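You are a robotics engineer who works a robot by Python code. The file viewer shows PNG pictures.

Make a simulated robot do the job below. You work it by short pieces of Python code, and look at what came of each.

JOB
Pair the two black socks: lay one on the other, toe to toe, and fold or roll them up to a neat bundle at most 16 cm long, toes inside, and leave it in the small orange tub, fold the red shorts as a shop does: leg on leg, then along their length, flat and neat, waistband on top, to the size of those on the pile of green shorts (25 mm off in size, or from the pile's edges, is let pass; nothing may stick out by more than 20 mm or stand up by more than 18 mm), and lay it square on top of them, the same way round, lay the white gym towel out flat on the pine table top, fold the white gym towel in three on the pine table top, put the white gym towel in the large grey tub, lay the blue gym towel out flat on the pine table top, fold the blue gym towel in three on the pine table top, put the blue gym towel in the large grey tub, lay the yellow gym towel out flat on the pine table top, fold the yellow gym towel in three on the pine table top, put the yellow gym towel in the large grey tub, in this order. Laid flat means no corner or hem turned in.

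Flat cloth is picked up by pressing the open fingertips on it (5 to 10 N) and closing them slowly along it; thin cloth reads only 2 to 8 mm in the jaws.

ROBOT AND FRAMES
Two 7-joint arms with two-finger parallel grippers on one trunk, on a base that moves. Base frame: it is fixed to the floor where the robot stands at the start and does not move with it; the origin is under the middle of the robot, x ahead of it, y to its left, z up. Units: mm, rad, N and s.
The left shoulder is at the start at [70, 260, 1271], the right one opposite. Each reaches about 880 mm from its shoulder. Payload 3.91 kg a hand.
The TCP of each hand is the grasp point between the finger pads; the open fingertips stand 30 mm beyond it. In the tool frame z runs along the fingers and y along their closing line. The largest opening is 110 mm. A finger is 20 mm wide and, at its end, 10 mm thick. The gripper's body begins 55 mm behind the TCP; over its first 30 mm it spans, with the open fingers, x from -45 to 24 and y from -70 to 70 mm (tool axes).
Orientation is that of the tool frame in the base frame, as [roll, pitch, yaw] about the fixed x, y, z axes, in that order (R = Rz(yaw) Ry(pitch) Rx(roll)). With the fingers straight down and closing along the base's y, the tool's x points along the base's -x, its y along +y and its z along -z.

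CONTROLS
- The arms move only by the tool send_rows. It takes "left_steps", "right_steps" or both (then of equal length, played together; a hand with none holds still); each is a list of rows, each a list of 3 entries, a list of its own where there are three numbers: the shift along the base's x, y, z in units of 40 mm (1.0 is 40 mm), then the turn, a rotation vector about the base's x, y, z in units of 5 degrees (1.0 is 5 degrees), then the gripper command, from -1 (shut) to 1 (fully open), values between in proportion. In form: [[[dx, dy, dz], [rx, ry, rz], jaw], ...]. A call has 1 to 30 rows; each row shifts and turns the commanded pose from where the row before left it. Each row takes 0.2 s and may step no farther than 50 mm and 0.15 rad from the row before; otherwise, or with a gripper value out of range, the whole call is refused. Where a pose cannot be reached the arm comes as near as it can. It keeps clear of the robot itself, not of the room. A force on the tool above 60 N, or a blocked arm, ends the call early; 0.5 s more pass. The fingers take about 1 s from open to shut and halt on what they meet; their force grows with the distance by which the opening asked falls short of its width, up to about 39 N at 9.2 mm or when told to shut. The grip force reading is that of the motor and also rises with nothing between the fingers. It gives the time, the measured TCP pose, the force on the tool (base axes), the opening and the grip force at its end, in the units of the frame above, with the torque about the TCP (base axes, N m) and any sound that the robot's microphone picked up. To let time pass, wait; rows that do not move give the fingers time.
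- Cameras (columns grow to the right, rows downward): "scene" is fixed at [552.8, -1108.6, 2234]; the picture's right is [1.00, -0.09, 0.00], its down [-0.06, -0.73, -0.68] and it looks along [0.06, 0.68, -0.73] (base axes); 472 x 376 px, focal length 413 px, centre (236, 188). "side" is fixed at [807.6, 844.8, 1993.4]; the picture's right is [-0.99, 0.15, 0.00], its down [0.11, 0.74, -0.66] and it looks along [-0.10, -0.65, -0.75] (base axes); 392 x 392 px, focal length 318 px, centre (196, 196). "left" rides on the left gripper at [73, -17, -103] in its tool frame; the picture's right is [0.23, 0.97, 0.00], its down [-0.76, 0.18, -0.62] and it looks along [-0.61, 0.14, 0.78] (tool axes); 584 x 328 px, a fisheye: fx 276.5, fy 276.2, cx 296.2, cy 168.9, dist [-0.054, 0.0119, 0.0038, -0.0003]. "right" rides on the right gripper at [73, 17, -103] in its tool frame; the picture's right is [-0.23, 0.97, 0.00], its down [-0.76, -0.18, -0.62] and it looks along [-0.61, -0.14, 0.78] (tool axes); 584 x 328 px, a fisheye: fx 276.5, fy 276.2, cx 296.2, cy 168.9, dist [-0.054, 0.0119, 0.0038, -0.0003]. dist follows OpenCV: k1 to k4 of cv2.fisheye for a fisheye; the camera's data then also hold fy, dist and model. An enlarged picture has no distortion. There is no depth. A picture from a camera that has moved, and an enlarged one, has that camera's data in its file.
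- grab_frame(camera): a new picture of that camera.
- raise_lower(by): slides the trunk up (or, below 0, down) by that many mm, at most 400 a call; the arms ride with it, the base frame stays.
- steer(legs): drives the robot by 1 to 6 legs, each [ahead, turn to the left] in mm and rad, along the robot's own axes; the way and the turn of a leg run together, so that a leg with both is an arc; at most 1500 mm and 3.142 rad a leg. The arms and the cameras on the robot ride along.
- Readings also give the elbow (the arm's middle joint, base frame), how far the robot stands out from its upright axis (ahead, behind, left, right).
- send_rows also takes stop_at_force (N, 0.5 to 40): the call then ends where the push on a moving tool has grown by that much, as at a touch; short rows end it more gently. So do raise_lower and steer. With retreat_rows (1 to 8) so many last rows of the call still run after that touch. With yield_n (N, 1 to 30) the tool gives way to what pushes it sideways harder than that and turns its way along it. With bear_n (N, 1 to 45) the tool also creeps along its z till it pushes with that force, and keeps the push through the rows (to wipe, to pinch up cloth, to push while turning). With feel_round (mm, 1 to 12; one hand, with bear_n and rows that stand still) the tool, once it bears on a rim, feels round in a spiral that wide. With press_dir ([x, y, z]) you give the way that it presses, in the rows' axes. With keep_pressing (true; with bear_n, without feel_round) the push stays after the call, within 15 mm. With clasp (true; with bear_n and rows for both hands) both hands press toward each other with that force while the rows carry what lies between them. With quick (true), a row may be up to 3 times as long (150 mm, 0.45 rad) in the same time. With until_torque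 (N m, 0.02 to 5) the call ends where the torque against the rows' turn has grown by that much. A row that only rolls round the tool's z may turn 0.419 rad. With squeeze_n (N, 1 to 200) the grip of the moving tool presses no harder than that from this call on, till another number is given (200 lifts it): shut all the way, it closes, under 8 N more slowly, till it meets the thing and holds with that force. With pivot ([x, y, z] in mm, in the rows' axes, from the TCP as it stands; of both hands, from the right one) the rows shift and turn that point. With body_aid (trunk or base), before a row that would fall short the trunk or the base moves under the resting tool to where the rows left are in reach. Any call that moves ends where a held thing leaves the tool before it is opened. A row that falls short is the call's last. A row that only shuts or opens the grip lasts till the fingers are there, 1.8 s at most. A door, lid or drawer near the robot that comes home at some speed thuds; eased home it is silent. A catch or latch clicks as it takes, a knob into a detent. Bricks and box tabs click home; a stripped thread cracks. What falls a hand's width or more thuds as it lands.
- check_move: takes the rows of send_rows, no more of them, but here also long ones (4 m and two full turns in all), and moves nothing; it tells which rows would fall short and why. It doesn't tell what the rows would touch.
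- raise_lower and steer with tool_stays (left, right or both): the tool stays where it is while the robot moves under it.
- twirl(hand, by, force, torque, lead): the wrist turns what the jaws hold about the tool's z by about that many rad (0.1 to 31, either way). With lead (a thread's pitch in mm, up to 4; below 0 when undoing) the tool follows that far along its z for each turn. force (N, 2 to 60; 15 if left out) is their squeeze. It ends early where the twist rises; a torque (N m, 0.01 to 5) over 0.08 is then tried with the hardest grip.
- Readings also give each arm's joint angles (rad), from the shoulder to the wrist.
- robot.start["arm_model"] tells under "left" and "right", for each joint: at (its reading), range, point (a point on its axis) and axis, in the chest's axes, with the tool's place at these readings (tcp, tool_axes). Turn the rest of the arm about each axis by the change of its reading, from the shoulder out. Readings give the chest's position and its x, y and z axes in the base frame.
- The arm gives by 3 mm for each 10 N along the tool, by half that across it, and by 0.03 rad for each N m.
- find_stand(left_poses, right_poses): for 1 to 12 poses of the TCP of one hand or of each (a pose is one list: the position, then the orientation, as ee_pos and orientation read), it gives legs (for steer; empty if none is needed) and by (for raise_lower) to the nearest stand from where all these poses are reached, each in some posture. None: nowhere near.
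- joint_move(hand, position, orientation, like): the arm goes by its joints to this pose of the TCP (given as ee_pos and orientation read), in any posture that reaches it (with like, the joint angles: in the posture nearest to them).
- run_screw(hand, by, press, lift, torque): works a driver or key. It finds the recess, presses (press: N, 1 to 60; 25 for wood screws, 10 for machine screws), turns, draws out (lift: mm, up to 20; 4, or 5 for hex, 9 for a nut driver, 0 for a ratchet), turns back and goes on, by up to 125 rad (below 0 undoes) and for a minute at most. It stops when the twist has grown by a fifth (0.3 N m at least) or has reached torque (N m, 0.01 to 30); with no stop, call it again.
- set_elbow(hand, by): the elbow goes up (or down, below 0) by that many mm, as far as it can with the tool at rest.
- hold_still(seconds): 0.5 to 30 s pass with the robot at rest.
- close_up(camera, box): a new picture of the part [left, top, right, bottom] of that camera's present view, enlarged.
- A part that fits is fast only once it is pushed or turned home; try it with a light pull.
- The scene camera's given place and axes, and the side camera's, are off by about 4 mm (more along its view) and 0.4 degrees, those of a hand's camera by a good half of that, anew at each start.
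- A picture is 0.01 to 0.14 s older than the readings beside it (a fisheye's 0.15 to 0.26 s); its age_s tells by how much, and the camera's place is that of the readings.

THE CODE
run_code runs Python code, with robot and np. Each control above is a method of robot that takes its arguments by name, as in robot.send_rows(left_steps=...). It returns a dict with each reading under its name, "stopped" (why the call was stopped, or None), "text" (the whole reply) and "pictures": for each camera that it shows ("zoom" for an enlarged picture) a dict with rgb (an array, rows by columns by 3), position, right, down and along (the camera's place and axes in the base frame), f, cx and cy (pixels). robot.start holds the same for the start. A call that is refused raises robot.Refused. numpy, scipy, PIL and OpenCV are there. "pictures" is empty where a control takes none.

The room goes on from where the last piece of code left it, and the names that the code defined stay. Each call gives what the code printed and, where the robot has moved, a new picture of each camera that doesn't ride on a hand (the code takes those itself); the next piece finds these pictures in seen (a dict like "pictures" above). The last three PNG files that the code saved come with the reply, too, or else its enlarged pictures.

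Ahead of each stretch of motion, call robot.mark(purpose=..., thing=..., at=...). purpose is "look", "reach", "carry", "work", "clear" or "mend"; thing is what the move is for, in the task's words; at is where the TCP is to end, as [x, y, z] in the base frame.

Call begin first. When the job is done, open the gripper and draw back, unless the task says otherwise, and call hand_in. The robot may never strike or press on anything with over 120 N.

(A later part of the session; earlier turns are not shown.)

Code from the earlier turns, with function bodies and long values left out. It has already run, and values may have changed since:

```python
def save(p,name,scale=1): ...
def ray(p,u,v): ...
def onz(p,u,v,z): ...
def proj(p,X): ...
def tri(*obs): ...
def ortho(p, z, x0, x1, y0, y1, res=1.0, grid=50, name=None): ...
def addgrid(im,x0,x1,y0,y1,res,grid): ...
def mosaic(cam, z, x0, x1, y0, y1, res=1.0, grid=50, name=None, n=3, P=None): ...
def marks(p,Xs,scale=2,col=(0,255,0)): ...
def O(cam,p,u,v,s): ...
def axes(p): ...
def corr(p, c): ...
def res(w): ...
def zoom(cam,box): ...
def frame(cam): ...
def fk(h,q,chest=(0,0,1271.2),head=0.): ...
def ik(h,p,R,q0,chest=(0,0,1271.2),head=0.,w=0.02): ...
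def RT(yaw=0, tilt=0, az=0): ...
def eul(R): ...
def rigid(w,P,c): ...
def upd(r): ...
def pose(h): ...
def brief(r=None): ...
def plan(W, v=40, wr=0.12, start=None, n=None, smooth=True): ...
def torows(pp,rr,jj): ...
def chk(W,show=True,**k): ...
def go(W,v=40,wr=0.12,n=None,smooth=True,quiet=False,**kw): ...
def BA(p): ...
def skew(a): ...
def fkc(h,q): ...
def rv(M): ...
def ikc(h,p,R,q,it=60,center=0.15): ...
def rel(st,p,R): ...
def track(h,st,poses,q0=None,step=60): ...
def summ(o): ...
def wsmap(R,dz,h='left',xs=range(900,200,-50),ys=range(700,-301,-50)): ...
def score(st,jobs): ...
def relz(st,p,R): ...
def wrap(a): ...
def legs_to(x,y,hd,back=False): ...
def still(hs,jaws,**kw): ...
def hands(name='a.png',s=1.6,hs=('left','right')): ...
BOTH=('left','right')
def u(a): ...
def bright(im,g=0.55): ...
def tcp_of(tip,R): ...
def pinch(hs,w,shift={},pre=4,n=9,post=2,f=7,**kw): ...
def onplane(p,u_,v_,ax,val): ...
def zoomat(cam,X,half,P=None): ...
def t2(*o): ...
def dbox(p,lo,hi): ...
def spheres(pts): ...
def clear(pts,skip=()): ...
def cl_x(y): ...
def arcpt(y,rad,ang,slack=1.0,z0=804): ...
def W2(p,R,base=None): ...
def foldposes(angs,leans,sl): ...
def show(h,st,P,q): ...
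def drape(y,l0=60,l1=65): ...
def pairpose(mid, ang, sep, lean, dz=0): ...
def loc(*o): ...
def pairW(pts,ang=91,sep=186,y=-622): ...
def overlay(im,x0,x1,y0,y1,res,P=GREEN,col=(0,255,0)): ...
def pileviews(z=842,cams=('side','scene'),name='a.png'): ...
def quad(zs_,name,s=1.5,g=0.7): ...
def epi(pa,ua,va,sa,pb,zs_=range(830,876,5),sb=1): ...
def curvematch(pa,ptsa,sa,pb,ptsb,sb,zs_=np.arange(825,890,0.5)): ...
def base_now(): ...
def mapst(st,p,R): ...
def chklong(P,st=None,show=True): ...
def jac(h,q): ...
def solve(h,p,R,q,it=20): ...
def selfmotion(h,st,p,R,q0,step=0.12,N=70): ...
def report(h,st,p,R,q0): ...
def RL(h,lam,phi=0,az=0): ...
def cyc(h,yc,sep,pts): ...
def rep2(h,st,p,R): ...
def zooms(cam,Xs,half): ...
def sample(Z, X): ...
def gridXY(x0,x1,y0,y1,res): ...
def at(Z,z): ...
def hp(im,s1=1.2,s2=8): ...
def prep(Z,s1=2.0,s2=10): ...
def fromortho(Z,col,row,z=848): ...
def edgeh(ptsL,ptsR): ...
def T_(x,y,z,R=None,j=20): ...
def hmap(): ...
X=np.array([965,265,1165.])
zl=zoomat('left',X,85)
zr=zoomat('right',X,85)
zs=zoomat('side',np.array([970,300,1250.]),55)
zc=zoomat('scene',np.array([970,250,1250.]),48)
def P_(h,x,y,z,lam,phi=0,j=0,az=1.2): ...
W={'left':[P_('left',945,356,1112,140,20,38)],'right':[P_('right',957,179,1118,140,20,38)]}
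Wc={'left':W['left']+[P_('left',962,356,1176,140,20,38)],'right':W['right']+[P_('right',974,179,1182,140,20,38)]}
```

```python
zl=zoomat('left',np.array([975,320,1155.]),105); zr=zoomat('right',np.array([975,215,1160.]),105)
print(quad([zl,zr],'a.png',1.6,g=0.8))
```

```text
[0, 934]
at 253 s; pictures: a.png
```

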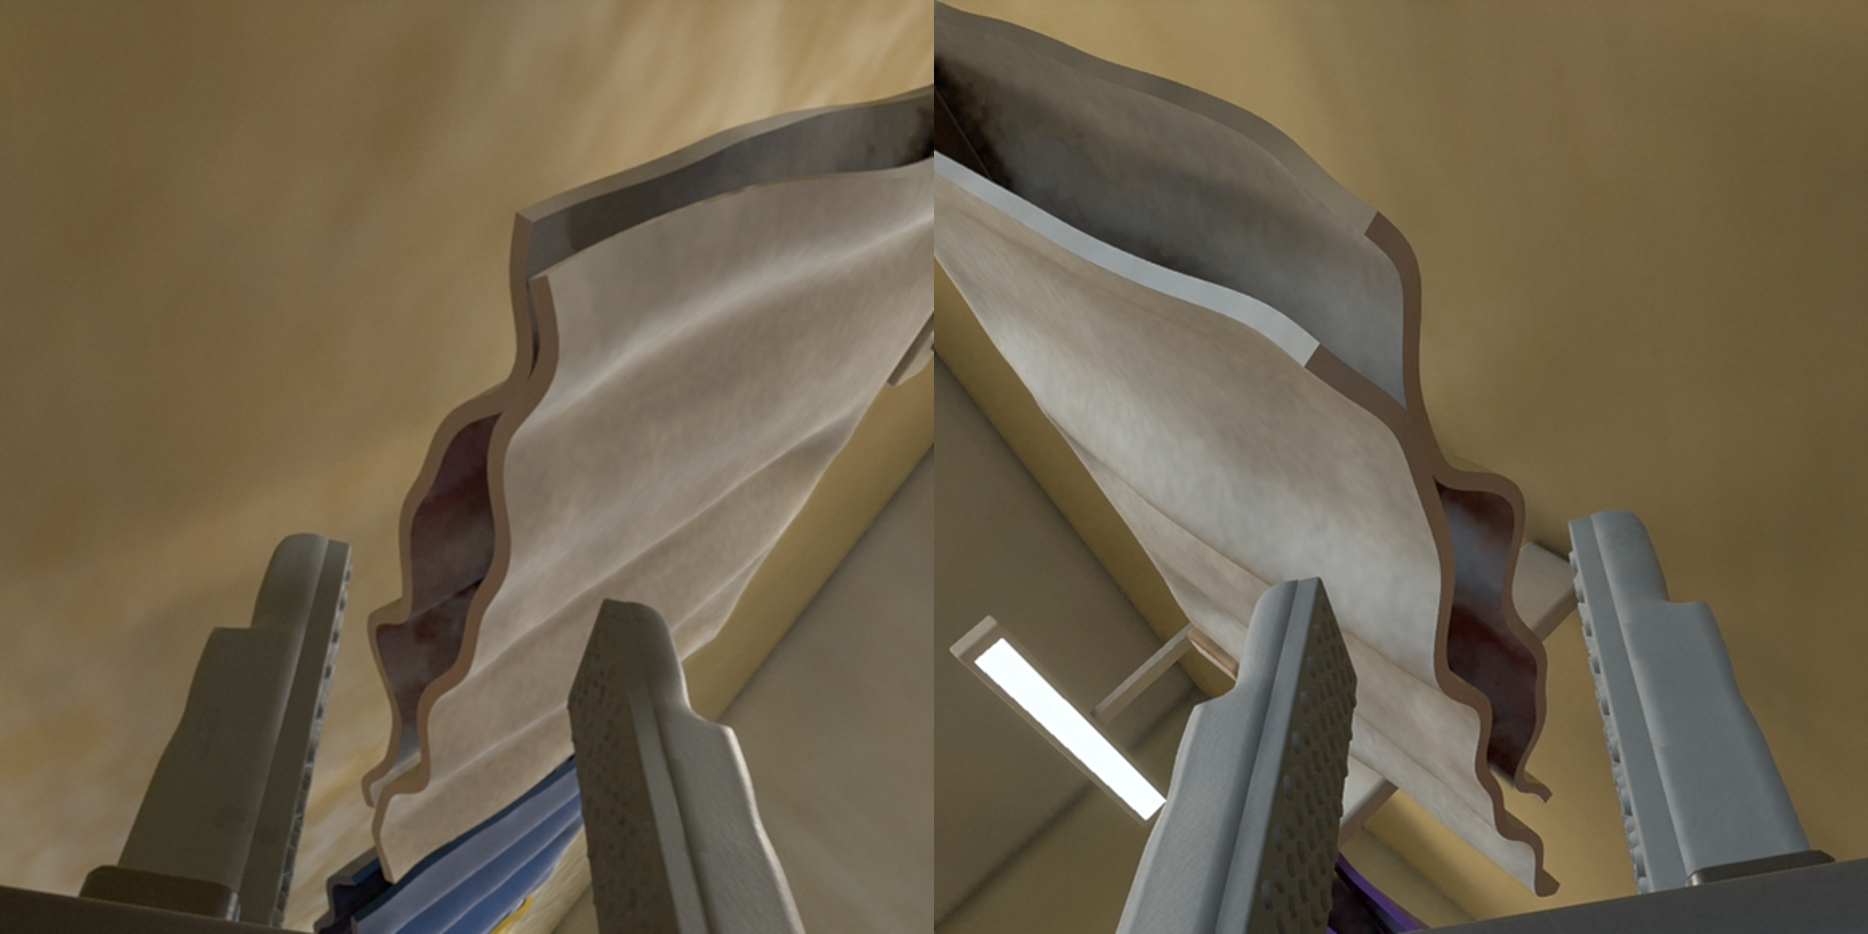

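```python
print('front +y',t2((zl,540,277,1.6),(zr,1546-934,894,1.6)))
print('front -y',t2((zl,388,880,1.6),(zr,1312-934,354,1.6)))
print('rear +y',t2((zl,523,216,1.6),(zr,1547-934,799,1.6)))
print('rear -y',t2((zl,370,805,1.6),(zr,1372-934,223,1.6)))
fL=[(540,277),(551,330),(540,385),(505,430),(496,480),(502,545),(480,600),(462,670),(425,700),(422,770),(385,795),(378,840),(388,880)]
fR=[(1312,354),(1360,390),(1405,430),(1432,490),(1447,560),(1441,660),(1458,692),(1485,715),(1483,765),(1499,800),(1502,828),(1536,848),(1546,894)]
rL=[(523,216),(518,280),(525,360),(500,400),(450,420),(430,470),(406,530),(405,605),(373,625),(385,680),(397,740),(368,780),(370,805)]
rR=[(1372,223),(1405,260),(1412,330),(1415,410),(1440,475),(1490,482),(1518,505),(1508,580),(1515,630),(1541,660),(1540,720),(1522,780),(1547,799)]
print('front',[np.round(onz(zl,a/1.6,b/1.6,1148)[:2]).tolist() for a,b in fL[:7]])
print('front',[np.round(onz(zr,(a-934)/1.6,b/1.6,1154)[:2]).tolist() for a,b in fR[:7]])
print('rear',[np.round(onz(zl,a/1.6,b/1.6,1168)[:2]).tolist() for a,b in rL[:8]])
print('rear',[np.round(onz(zr,(a-934)/1.6,b/1.6,1172)[:2]).tolist() for a,b in rR[:8]])
```

```text
front +y (array([ 967.,  384., 1148.]), array([1.5, 1.5]))
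front -y (array([ 964.,  157., 1150.]), array([0.4, 0.4]))
rear +y (array([ 992.,  376., 1169.]), array([0., 0.]))
rear -y (array([ 991.,  156., 1165.]), array([0.5, 0.5]))
front [[969.0, 383.0], [964.0, 377.0], [963.0, 367.0], [968.0, 354.0], [966.0, 342.0], [960.0, 330.0], [961.0, 312.0]]
front [[966.0, 160.0], [972.0, 172.0], [978.0, 185.0], [979.0, 202.0], [977.0, 221.0], [966.0, 246.0], [967.0, 260.0]]
rear [[991.0, 377.0], [988.0, 366.0], [982.0, 353.0], [985.0, 340.0], [997.0, 326.0], [1000.0, 309.0], [1003.0, 286.0], [998.0, 261.0]]
rear [[997.0, 161.0], [1001.0, 171.0], [998.0, 184.0], [993.0, 200.0], [994.0, 220.0], [1007.0, 233.0], [1013.0, 247.0], [1004.0, 267.0]]
at 253 s; pictures: none, as the robot has not moved
```

```python
r=robot.steer(legs=[[18,0]]); upd(r); brief()
W={'left':[P_('left',963,359,1140,140,20,38),P_('left',965,359,1174,140,20,38)],'right':[P_('right',972,181,1142,140,20,38),P_('right',972,181,1176,140,20,38)]}
t=chklong(W)
if 'every row' in t:
    r=go(W,v=16)
    zl=zoomat('left',np.array([965,359,1160.]),75); zr=zoomat('right',np.array([972,181,1160.]),75)
    print(quad([zl,zr],'a.png',1.6,g=0.8))
```

```text
t 254.3 stopped: None | base [157.3, 261.6, 0.049] chest z 1291.8
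  left [934.1, 369.0, 1088.4] [ 43.8 -14.7  77.6] F [-2.2, 4.8, 1.2] w 37.2 gf 0.1 elb [547.0, 471.0, 1110.0] q [ 0.98 -0.15 -0.35  0.16  0.02  1.23 -1.62]
  right [951.7, 170.4, 1096.7] [-42.5 -14.9 -75.4] F [-0.1, -0.9, 0.7] w 36.1 gf 0.0 elb [566.1, 67.0, 1104.0] q [ 0.97 -0.09 -0.41  0.2   0.25  1.22 -1.4 ]
every row is in reach
t 256.5 stopped: None | base [157.3, 261.6, 0.049] chest z 1291.4
  left [947.6, 368.5, 1151.6] [ 41.6 -14.9  78.2] F [-1.9, 5.0, 1.5] w 37.2 gf 0.0 elb [534.1, 491.0, 1084.0] q [ 0.91 -0.1  -0.34  0.55 -0.02  0.96 -1.65]
  right [955.5, 170.2, 1153.0] [-41.9 -15.2 -75.5] F [0.0, -0.8, 0.7] w 36.1 gf 0.0 elb [550.0, 31.0, 1071.0] q [ 0.88  0.01 -0.61  0.63  0.44  0.87 -1.22]
  >> left joints allow a turn about the tool's z of: [1.92, -5.061] | right joints allow a turn about the tool's z of: [5.411, -2.094]
  off: {'left': [0.9, -0.4, -0.8], 'right': [1.4, -0.2, -1.4]} 5 rows
[0, 934]
at 257 s; pictures: scene, side, a.png
```

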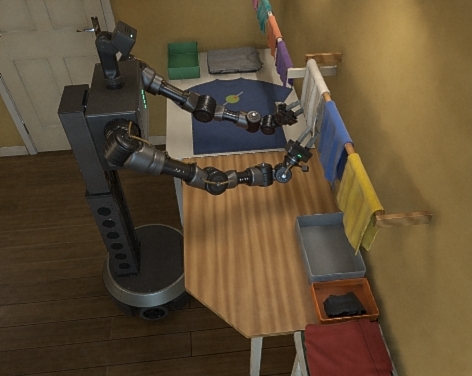

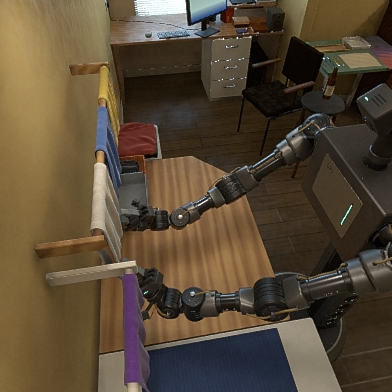

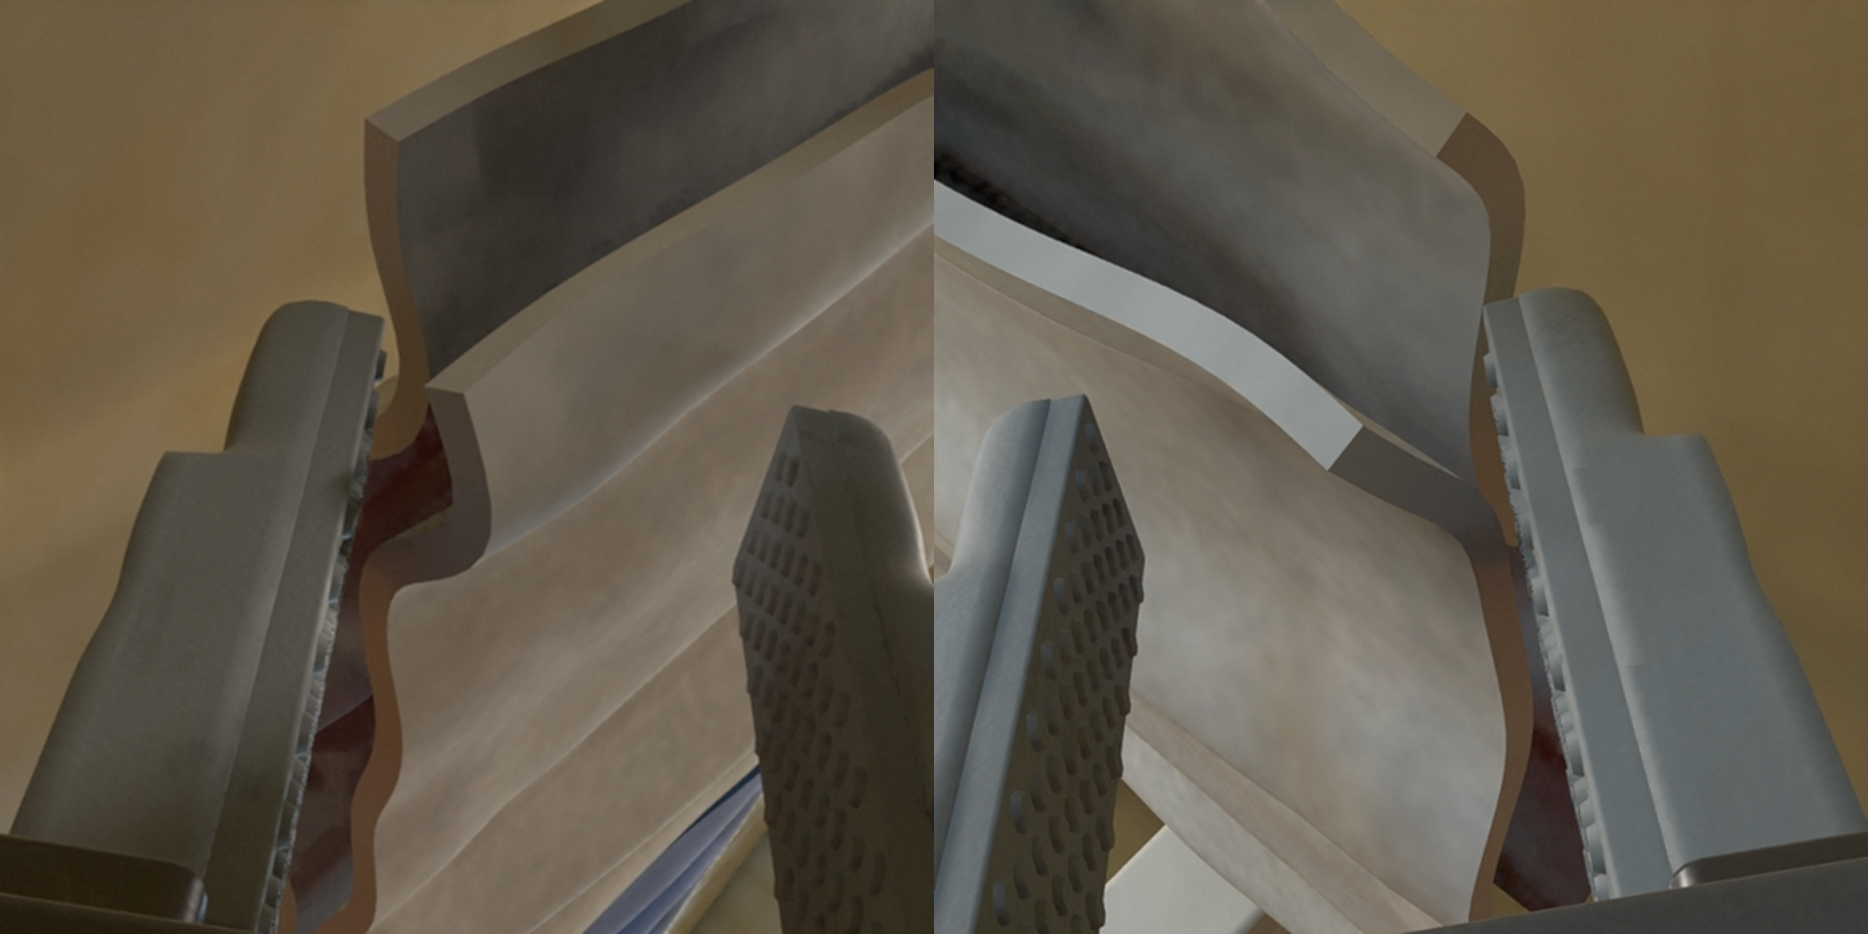

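```python
r=still(BOTH,[30,23,16,0,0,0])
zl=zoomat('left',np.array([965,359,1160.]),75); zr=zoomat('right',np.array([972,181,1160.]),75)
print(quad([zl,zr],'a.png',1.6,g=0.8))
```

```text
t 264.4 stopped: None | base [157.3, 261.6, 0.049] chest z 1291.4
  left [947.7, 367.7, 1151.9] [ 41.7 -14.9  78.2] F [-1.8, 5.1, 1.3] w 2.9 gf 38.9 elb [534.0, 490.0, 1084.0] q [ 0.91 -0.1  -0.35  0.55 -0.02  0.96 -1.65]
  right [954.8, 169.4, 1153.8] [-41.9 -15.2 -75.4] F [0.1, -0.8, 0.6] w 2.9 gf 38.6 elb [549.0, 29.0, 1070.0] q [ 0.88  0.02 -0.62  0.65  0.44  0.86 -1.22]
  >> left joints allow a turn about the tool's z of: [1.92, -5.061] | right joints allow a turn about the tool's z of: [5.411, -2.094]
[0, 934]
at 264 s; pictures: scene, side, a.png
```

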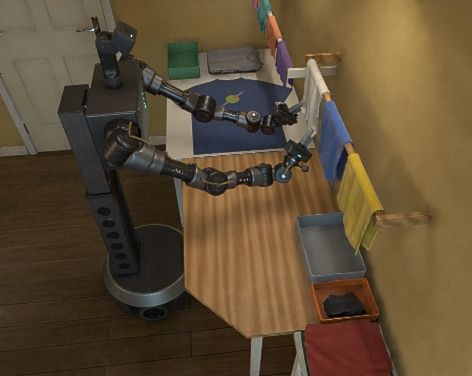

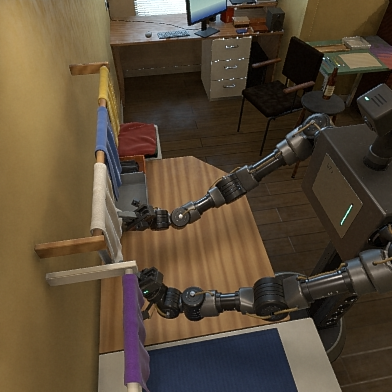

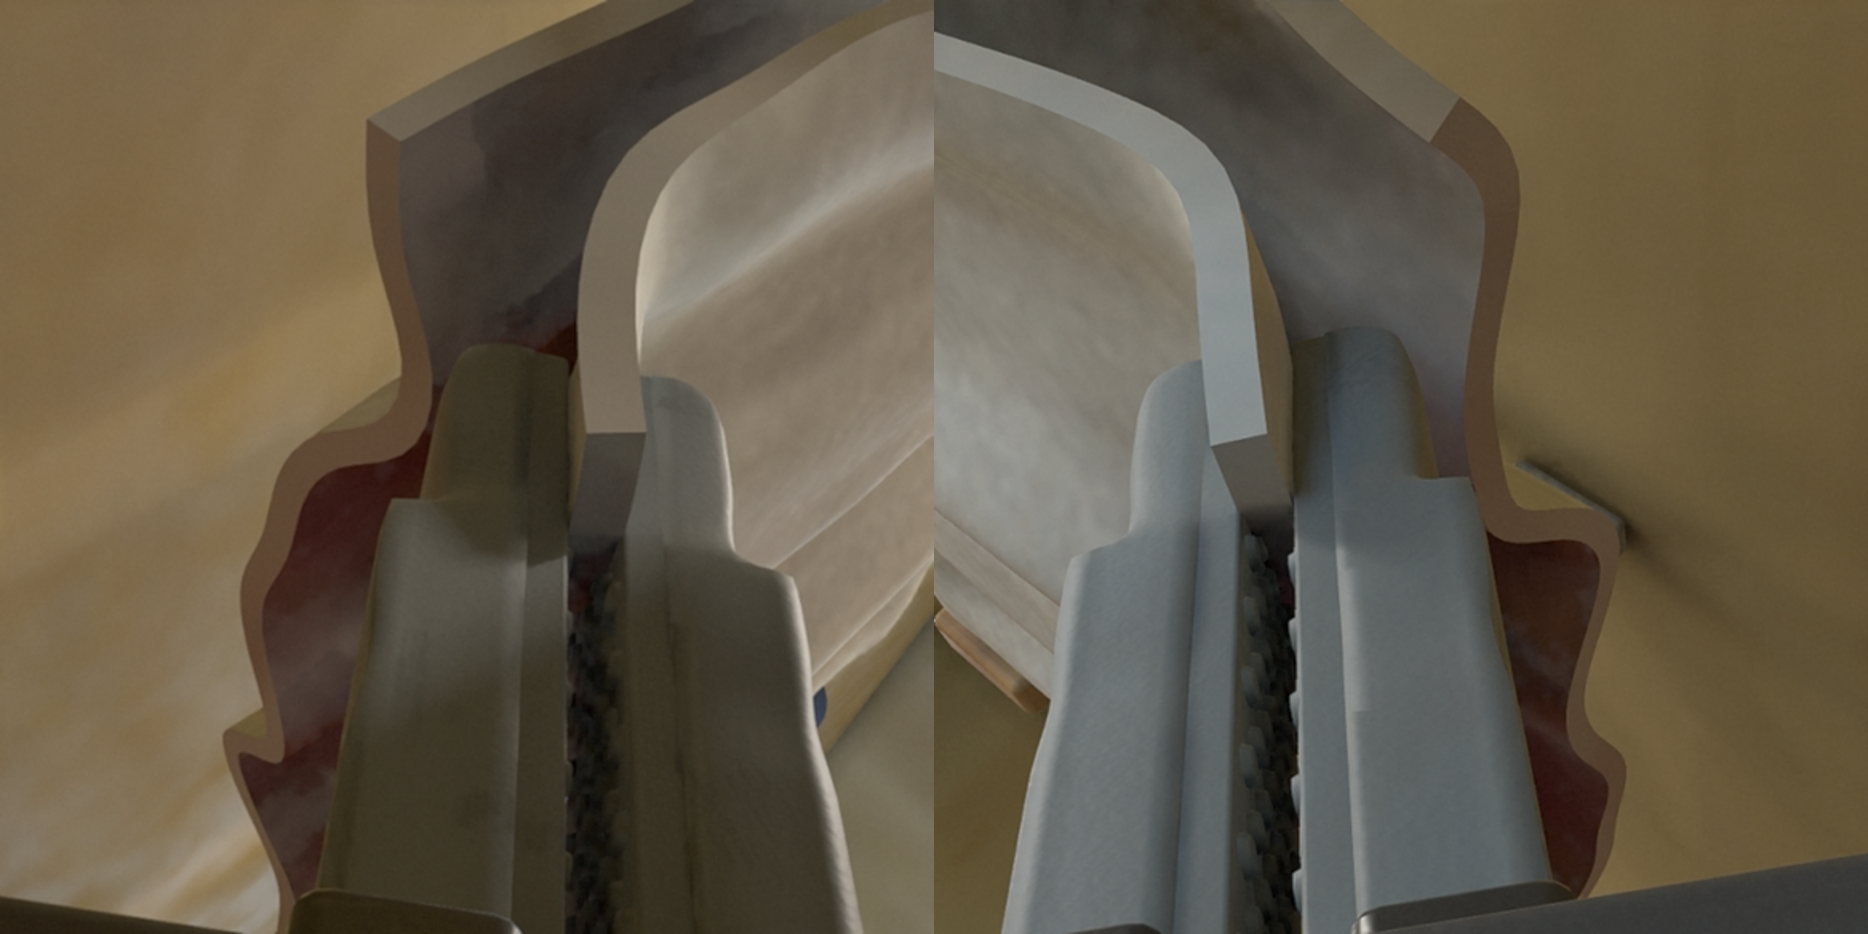

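```python
def pair(pts,yc,sep,j=0,az=1.2):
    W={h:[] for h in BOTH}
    for q in pts:
        x,z,lam=q[:3]; phi=q[3] if len(q)>3 else 0
        jj=q[4] if len(q)>4 else j
        y0=yc(q) if callable(yc) else yc
        for h,s in (('left',1),('right',-1)):
            W[h].append(P_(h,x-s*sep/2*np.sin(np.radians(az)),y0+s*sep/2,z,lam,phi,jj,az))
    return W
robot.mark(purpose='carry',thing='white gym towel',at=[765,360,1670])
W=pair([(905,1193,135,20),(855,1280,128,20),(820,1460,120,20),(790,1690,110,20)],270,179)
t=chklong(W)
if 'every row' in t:
    r=go(W,v=30)
    hands('a.png',1.6)
```

```text
every row is in reach
t 270.1 stopped: None | base [157.3, 261.6, 0.049] chest z 1291.4
  left [761.0, 370.0, 1680.7] [71.2 -7.1 72.1] F [-1.2, 4.8, 0.6] w 2.9 gf 39.4 elb [592.0, 468.0, 1327.0] q [ 1.58 -0.2   0.06  1.65 -0.75 -1.26 -0.96]
  right [765.8, 170.0, 1680.4] [-71.1  -7.  -70.3] F [0.0, -0.9, 0.3] w 2.9 gf 38.9 elb [611.0, -30.0, 1372.0] q [ 1.71  0.16 -0.26  1.66 -1.04 -1.1  -0.28]
  >> left joints allow a turn about the tool's z of: [4.189, -4.712] | right joints allow a turn about the tool's z of: [4.887, -4.014]
  off: {'left': [-0.4, 0.8, 0.3], 'right': [0.2, 0.3, 0.0]} 22 rows
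at 272 s; pictures: scene, side, a.png
```

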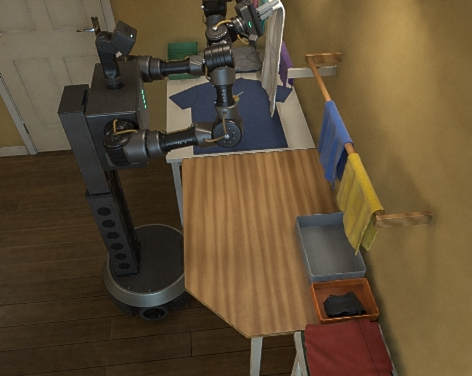

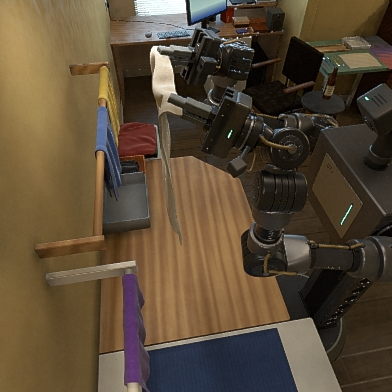

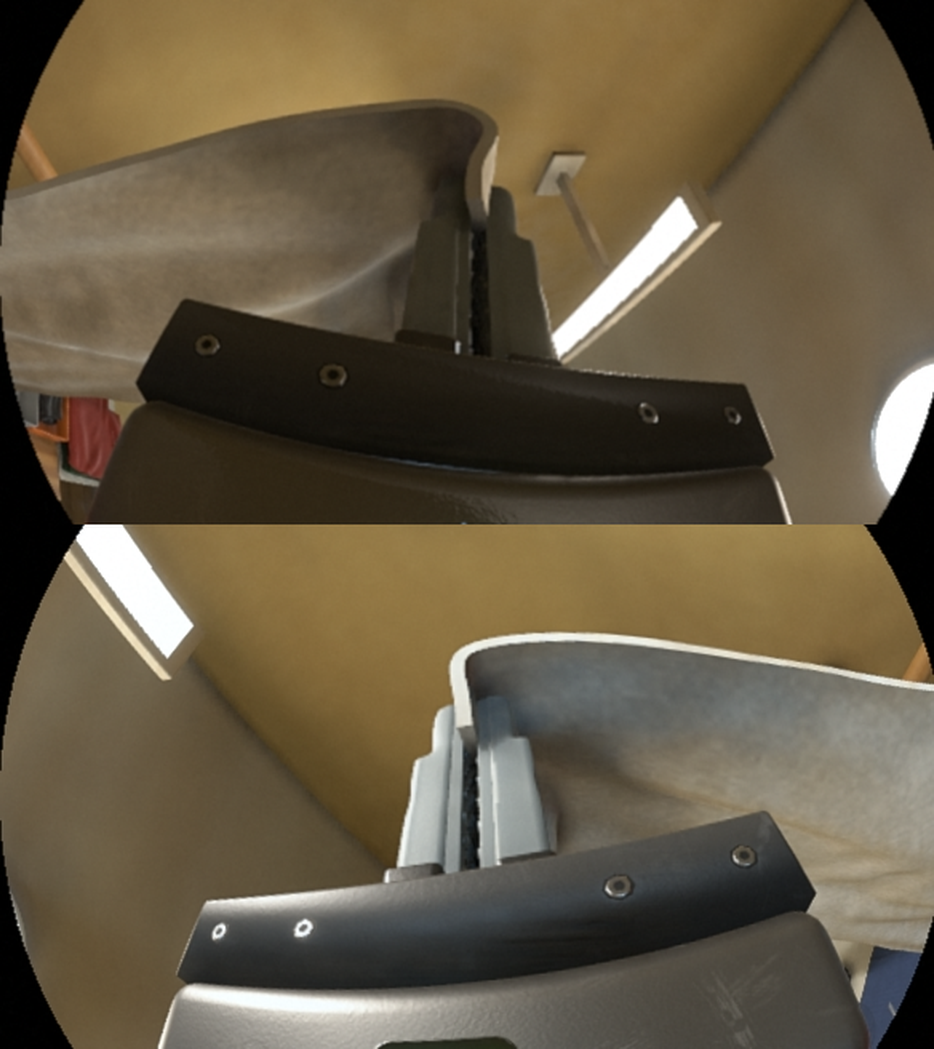

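```python
zs=zoomat('side',np.array([800,270,1480.]),110); zc=zoomat('scene',np.array([800,270,1430.]),75)
print(quad([zs,zc],'a.png',2.2,g=1.0))
```

```text
[0, 862]
at 276 s; pictures: a.png
```

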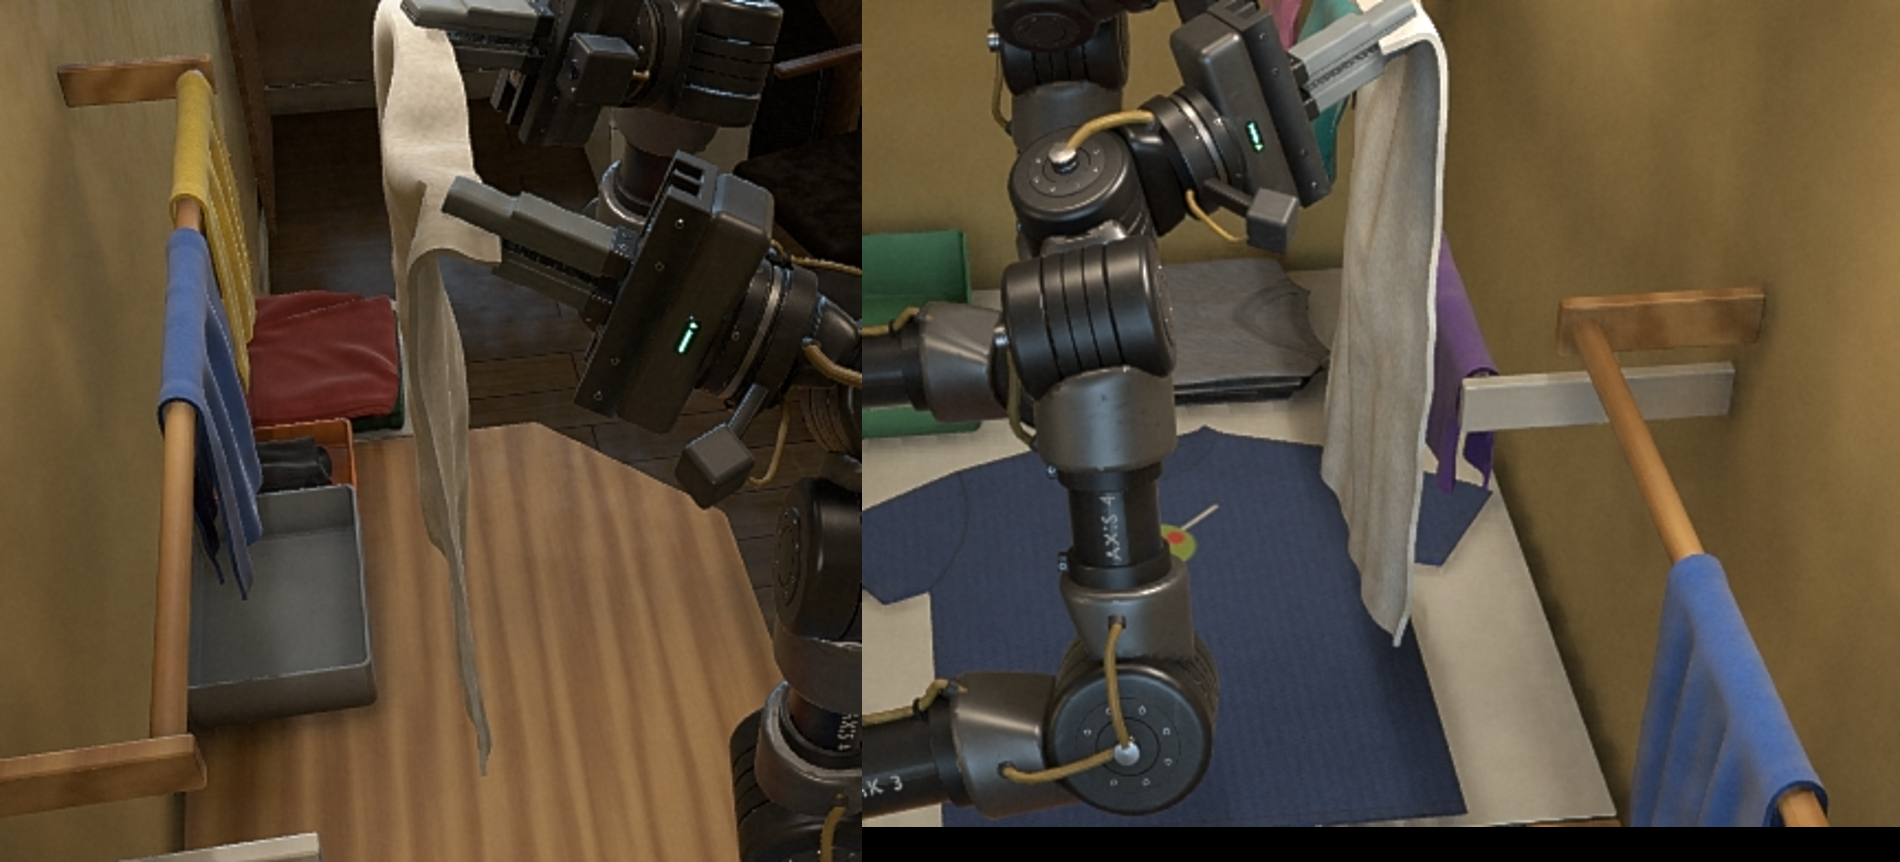

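```python
print(onplane(zc,(1397-862)/2.2,645/2.2,1,155), onplane(zs,485/2.2,775/2.2,1,384), onplane(zc,(1322-862)/2.2,472/2.2,1,384))
print(t2((zs,485,775,2.2),(zc,1322-862,472,2.2)))
dn=[(850,1450,100,20),(905,1270,88,20),(1000,1245,80,20)]
dr=[(990,1205,76,20),(800,1020,55,20),(640,870,42,20),(590,822,40,20)]
chklong(pair(dn+dr+[(550,830,38,20),(560,880,20,10),(610,803,0,0)],270,181))
```

```text
[ 803.86329806  155.         1269.23635828] [ 788.52371938  384.         1267.86314228] [ 781.23470175  384.         1261.64413639]
(array([ 785.,  382., 1263.]), array([3.8, 3.8]))
left hand would fall short: row 9, 10 (row 9: the arm would meet the robot's body; short by 45.0 mm and 0.279 rad; another posture of the arm reaches the last pose; with body_aid the robot looks for a place from which the rows are in reach)
right hand would fall short: row 9, 10 (row 9: the arm can't take that pose from this posture; short by 46.0 mm and 0.297 rad; another posture of the arm reaches the last pose; with body_aid the robot looks for a place from which the rows are in reach)
at 276 s; pictures: scene, side
```

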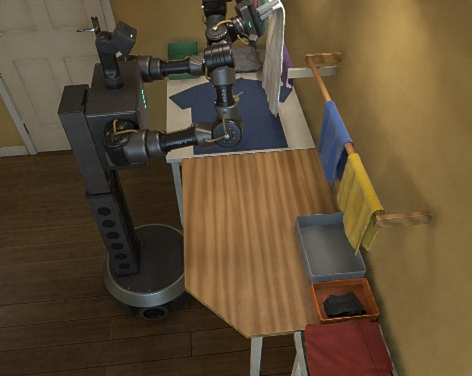

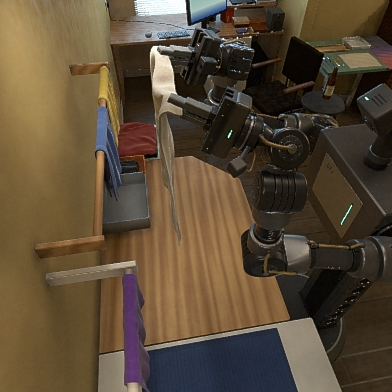

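```python
yc=lambda q: 230+ (40 if q[1]>1600 else 0)
for name,dn,dr in [
 ('a',[(850,1400,98,20),(915,1248,92,20),(990,1241,90,20)],[(975,1212,85,20),(800,1030,45,20),(640,875,35,20),(580,822,35,20)]),
 ('b',[(820,1450,80,20),(900,1260,85,20),(990,1241,90,20)],[(975,1212,85,20),(880,1115,50,20),(800,1030,35,20),(640,875,35,20),(580,822,35,20)]),
 ]:
    print(name); chklong(pair(dn+dr+[(545,830,33,20),(555,880,15,10),(590,803,0,0)],yc,181))
    print(name); chklong(pair(dn+dr+[(545,830,33,20),(580,900,0,20),(590,803,0,0)],yc,181))
```

```text
a
every row is in reach
a
every row is in reach
b
every row is in reach
b
every row is in reach
at 276 s; pictures: scene, side
```

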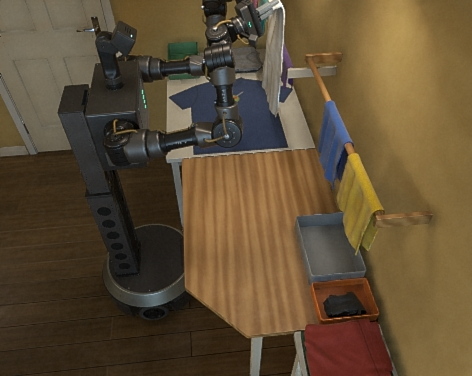

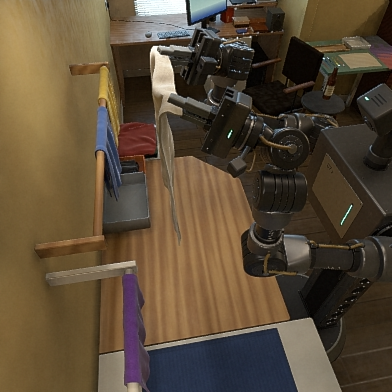

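```python
robot.mark(purpose='carry',thing='white gym towel',at=[960,330,1241])
W=pair([(850,1400,98,20),(905,1255,92,20),(988,1243,90,20)],226,182)
r=go(W,v=28)
zs=zoomat('side',np.array([950,270,1050.]),100); zc=zoomat('scene',np.array([960,230,1030.]),75)
print(quad([zs,zc],'a.png',2.2,g=1.0))
```

```text
t 280.9 stopped: None | base [157.3, 261.6, 0.049] chest z 1291.8
  left [959.1, 327.0, 1242.2] [90.   0.2 71.2] F [-1.2, 4.5, 0.6] w 2.9 gf 39.0 elb [548.0, 547.0, 1106.0] q [ 0.99  0.07 -0.63  1.34 -0.05 -0.62 -0.99]
  right [963.3, 124.5, 1241.9] [-90.    0.1 -68.6] F [-0.2, -0.6, 0.2] w 2.9 gf 38.6 elb [549.0, -52.0, 1077.0] q [ 0.88  0.21 -0.29  1.48 -0.34 -0.62 -1.  ]
  >> left joints allow a turn about the tool's z of: [3.84, -1.396] | right joints allow a turn about the tool's z of: [2.094, -3.491]
  off: {'left': [1.4, 0.3, -0.8], 'right': [1.4, 0.3, -1.1]} 20 rows
[0, 862]
at 284 s; pictures: scene, side, a.png
```

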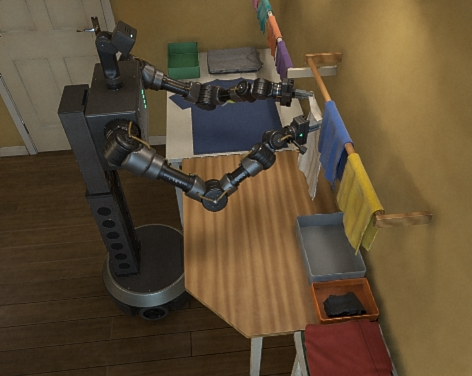

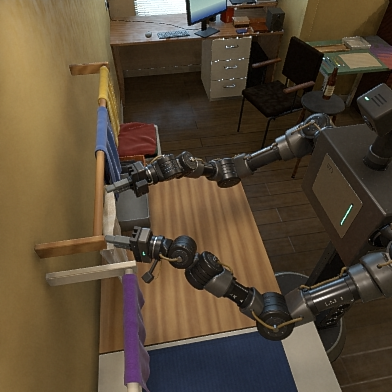

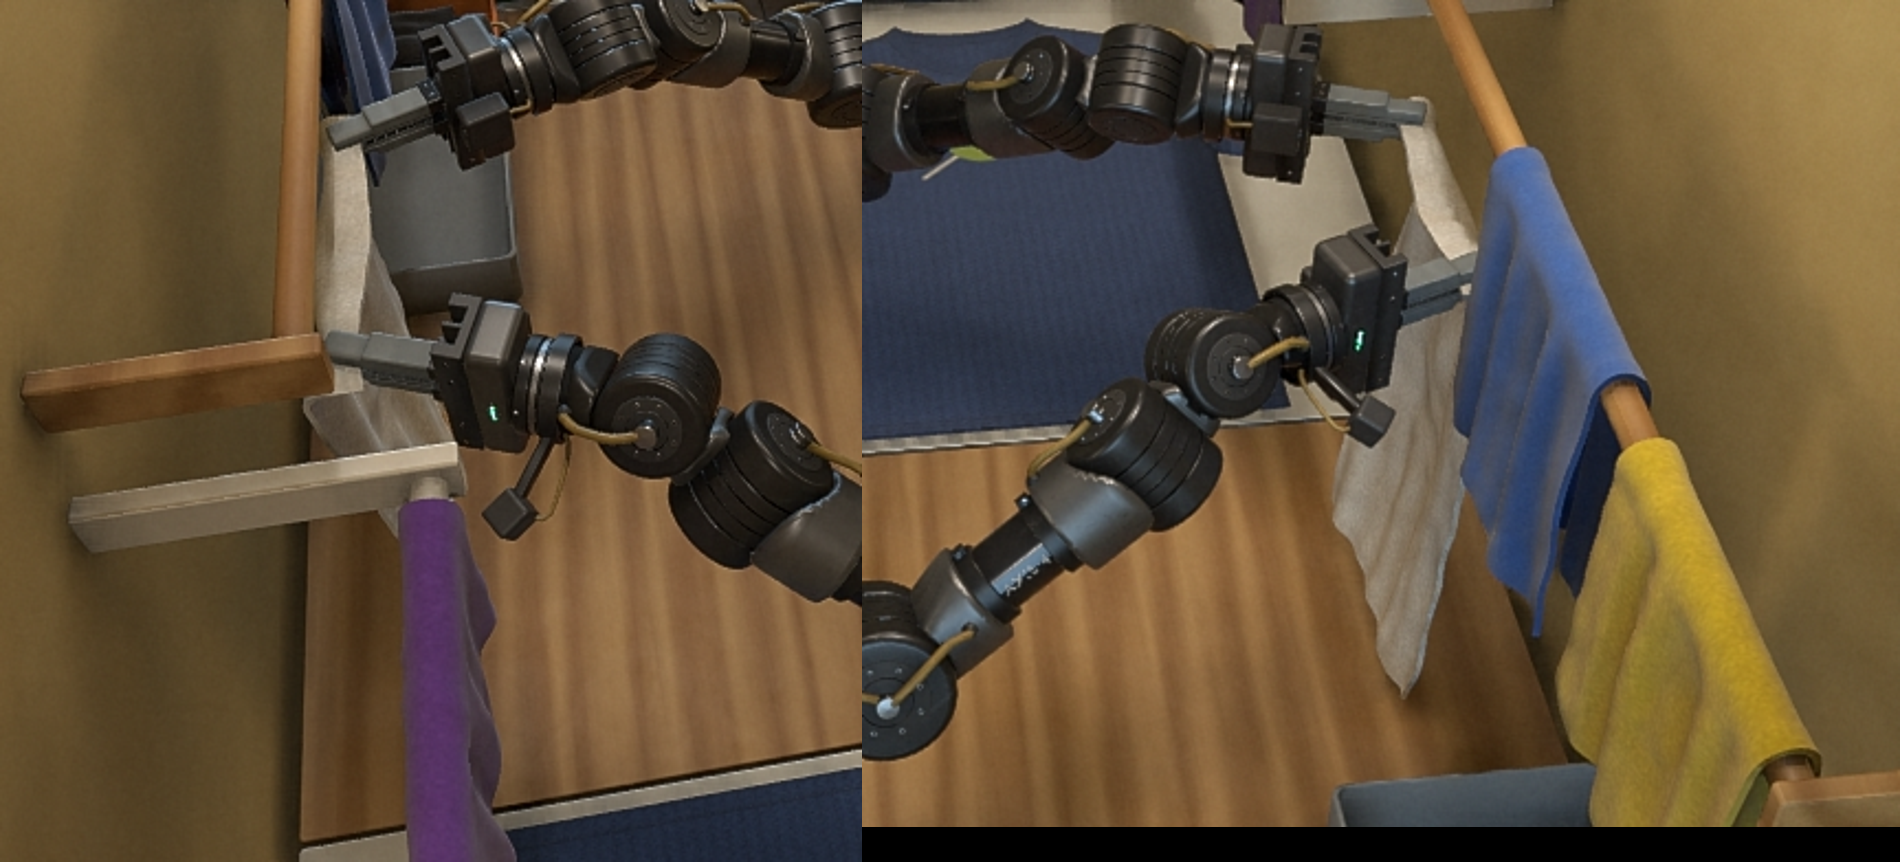

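```python
dr=[(945,1207,82,20),(790,1040,45,20),(630,878,36,20),(562,820,36,20)]
t=chklong(pair(dr+[(527,826,33,20),(550,880,10,10),(580,803,0,0)],226,182))
if 'every row' in t:
    robot.mark(purpose='work',thing='white gym towel (lay it out flat)',at=[545,327,843])
    r=go(pair(dr,226,182),v=26)
    mosaic('side',804,480,1060,60,400,res=0.8,name='a.png'); hands('b.png',1.6)
```

```text
every row is in reach
t 293.2 stopped: None | base [157.3, 261.6, 0.049] chest z 1291.7
  left [543.2, 326.6, 843.3] [142.2  16.2  79.3] F [-0.5, 2.3, 0.0] w 2.9 gf 39.0 elb [425.0, 698.0, 1025.0] q [ 0.69  0.53 -1.68  2.11  0.08 -1.21  0.  ]
  right [546.6, 124.2, 843.3] [-142.2   16.   -76.8] F [0.1, -0.5, 0.1] w 2.9 gf 38.8 elb [291.0, -212.0, 984.0] q [ 0.06  0.67 -0.83  2.21 -0.26 -1.06 -0.3 ]
  >> left joints allow a turn about the tool's z of: [4.189, -3.665] | right joints allow a turn about the tool's z of: [3.491, -2.793]
  off: {'left': [-0.1, -0.3, 0.5], 'right': [-1.0, -0.2, 0.5]} 25 rows
at 293 s; pictures: scene, side, a.png, b.png
```

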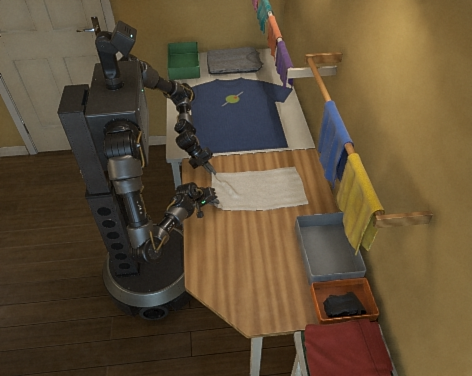

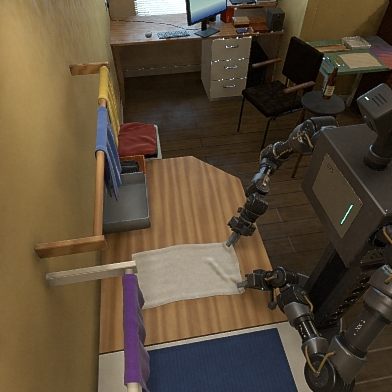

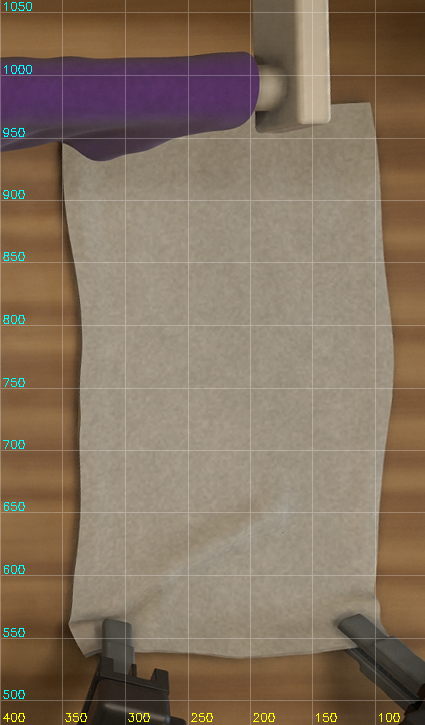

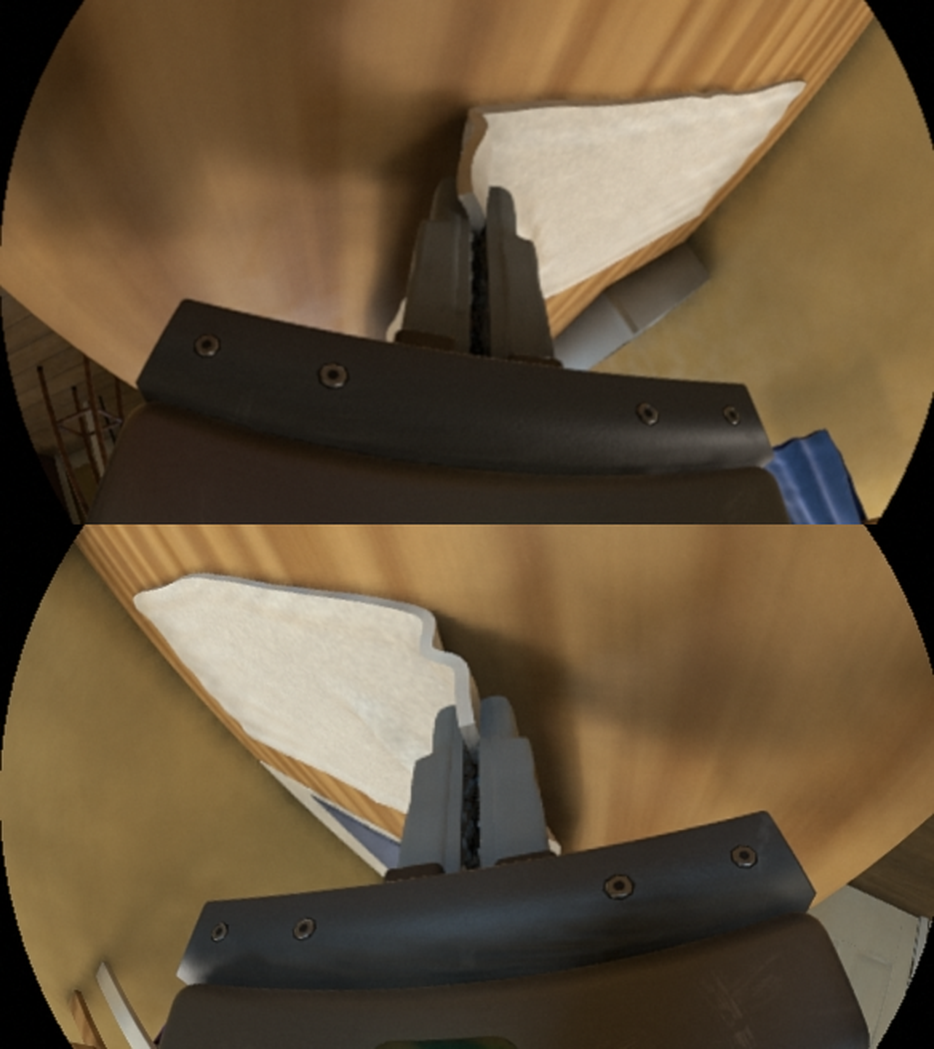

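```python
W1=pair([(560,819,36,20,0)],226,188)
W2_=pair([(559,819,36,20,16)],226,188)
Wa={h:W1[h]+W2_[h] for h in BOTH}
r=go(W1,v=10,quiet=True)
robot.mark(purpose='clear',thing='white gym towel',at=[545,320,890])
r=still(BOTH,[16])
r=go(pair([(540,820,35,20,16),(520,828,30,20,20),(530,865,12,10,34),(550,862,0,0,40)],226,186),v=16)
mosaic('side',804,480,1060,60,400,res=0.8,name='a.png'); mosaic('scene',804,480,1060,60,400,res=0.8,name='b.png'); hands('c.png',1.6)
```

```text
t 294.6 stopped: None | base [157.3, 261.6, 0.049] chest z 1291.7
  left [540.7, 329.2, 842.0] [142.3  15.7  79.3] F [-0.6, 2.3, 0.1] w 15.9 gf 0.0 elb [425.0, 699.0, 1026.0] q [ 0.69  0.53 -1.7   2.11  0.12 -1.22 -0.03]
  right [545.7, 121.1, 841.1] [-142.3   16.   -76.9] F [0.0, -0.2, 0.2] w 15.9 gf 0.1 elb [288.0, -214.0, 985.0] q [ 0.05  0.68 -0.83  2.21 -0.24 -1.05 -0.31]
  >> left joints allow a turn about the tool's z of: [4.014, -3.84] | right joints allow a turn about the tool's z of: [3.491, -2.793]
t 300.5 stopped: None | base [157.2, 261.6, 0.049] chest z 1292.1
  left [527.7, 322.2, 891.6] [171.1   7.6  89.8] F [0.1, 0.7, -0.2] w 37.7 gf 0.1 elb [266.0, 479.0, 918.0] q [ 0.05 -0.08 -0.58  2.12 -0.   -2.01 -1.03]
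  right [542.6, 131.3, 893.8] [-176.1    3.4  -88.3] F [0.1, -0.3, 0.0] w 37.7 gf 0.0 elb [596.0, -103.0, 1206.0] q [ 1.35  0.41 -1.84  2.17 -1.34 -0.44  1.75]
  >> left hand out of reach, approached as far as the arm can: row 9 (row 9: joint 6 at its end (1 is at the shoulder); short by 8.0 mm and 0.087 rad) | left joints allow a turn about the tool's z of: [1.396, -0.175] | right joints allow a turn about the tool's z of: [1.222, -4.712]
  off: {'left': [-20.4, 3.2, -0.4], 'right': [-9.3, -1.7, 1.8]} 10 rows
at 300 s; pictures: scene, side, a.png, b.png, c.png
```

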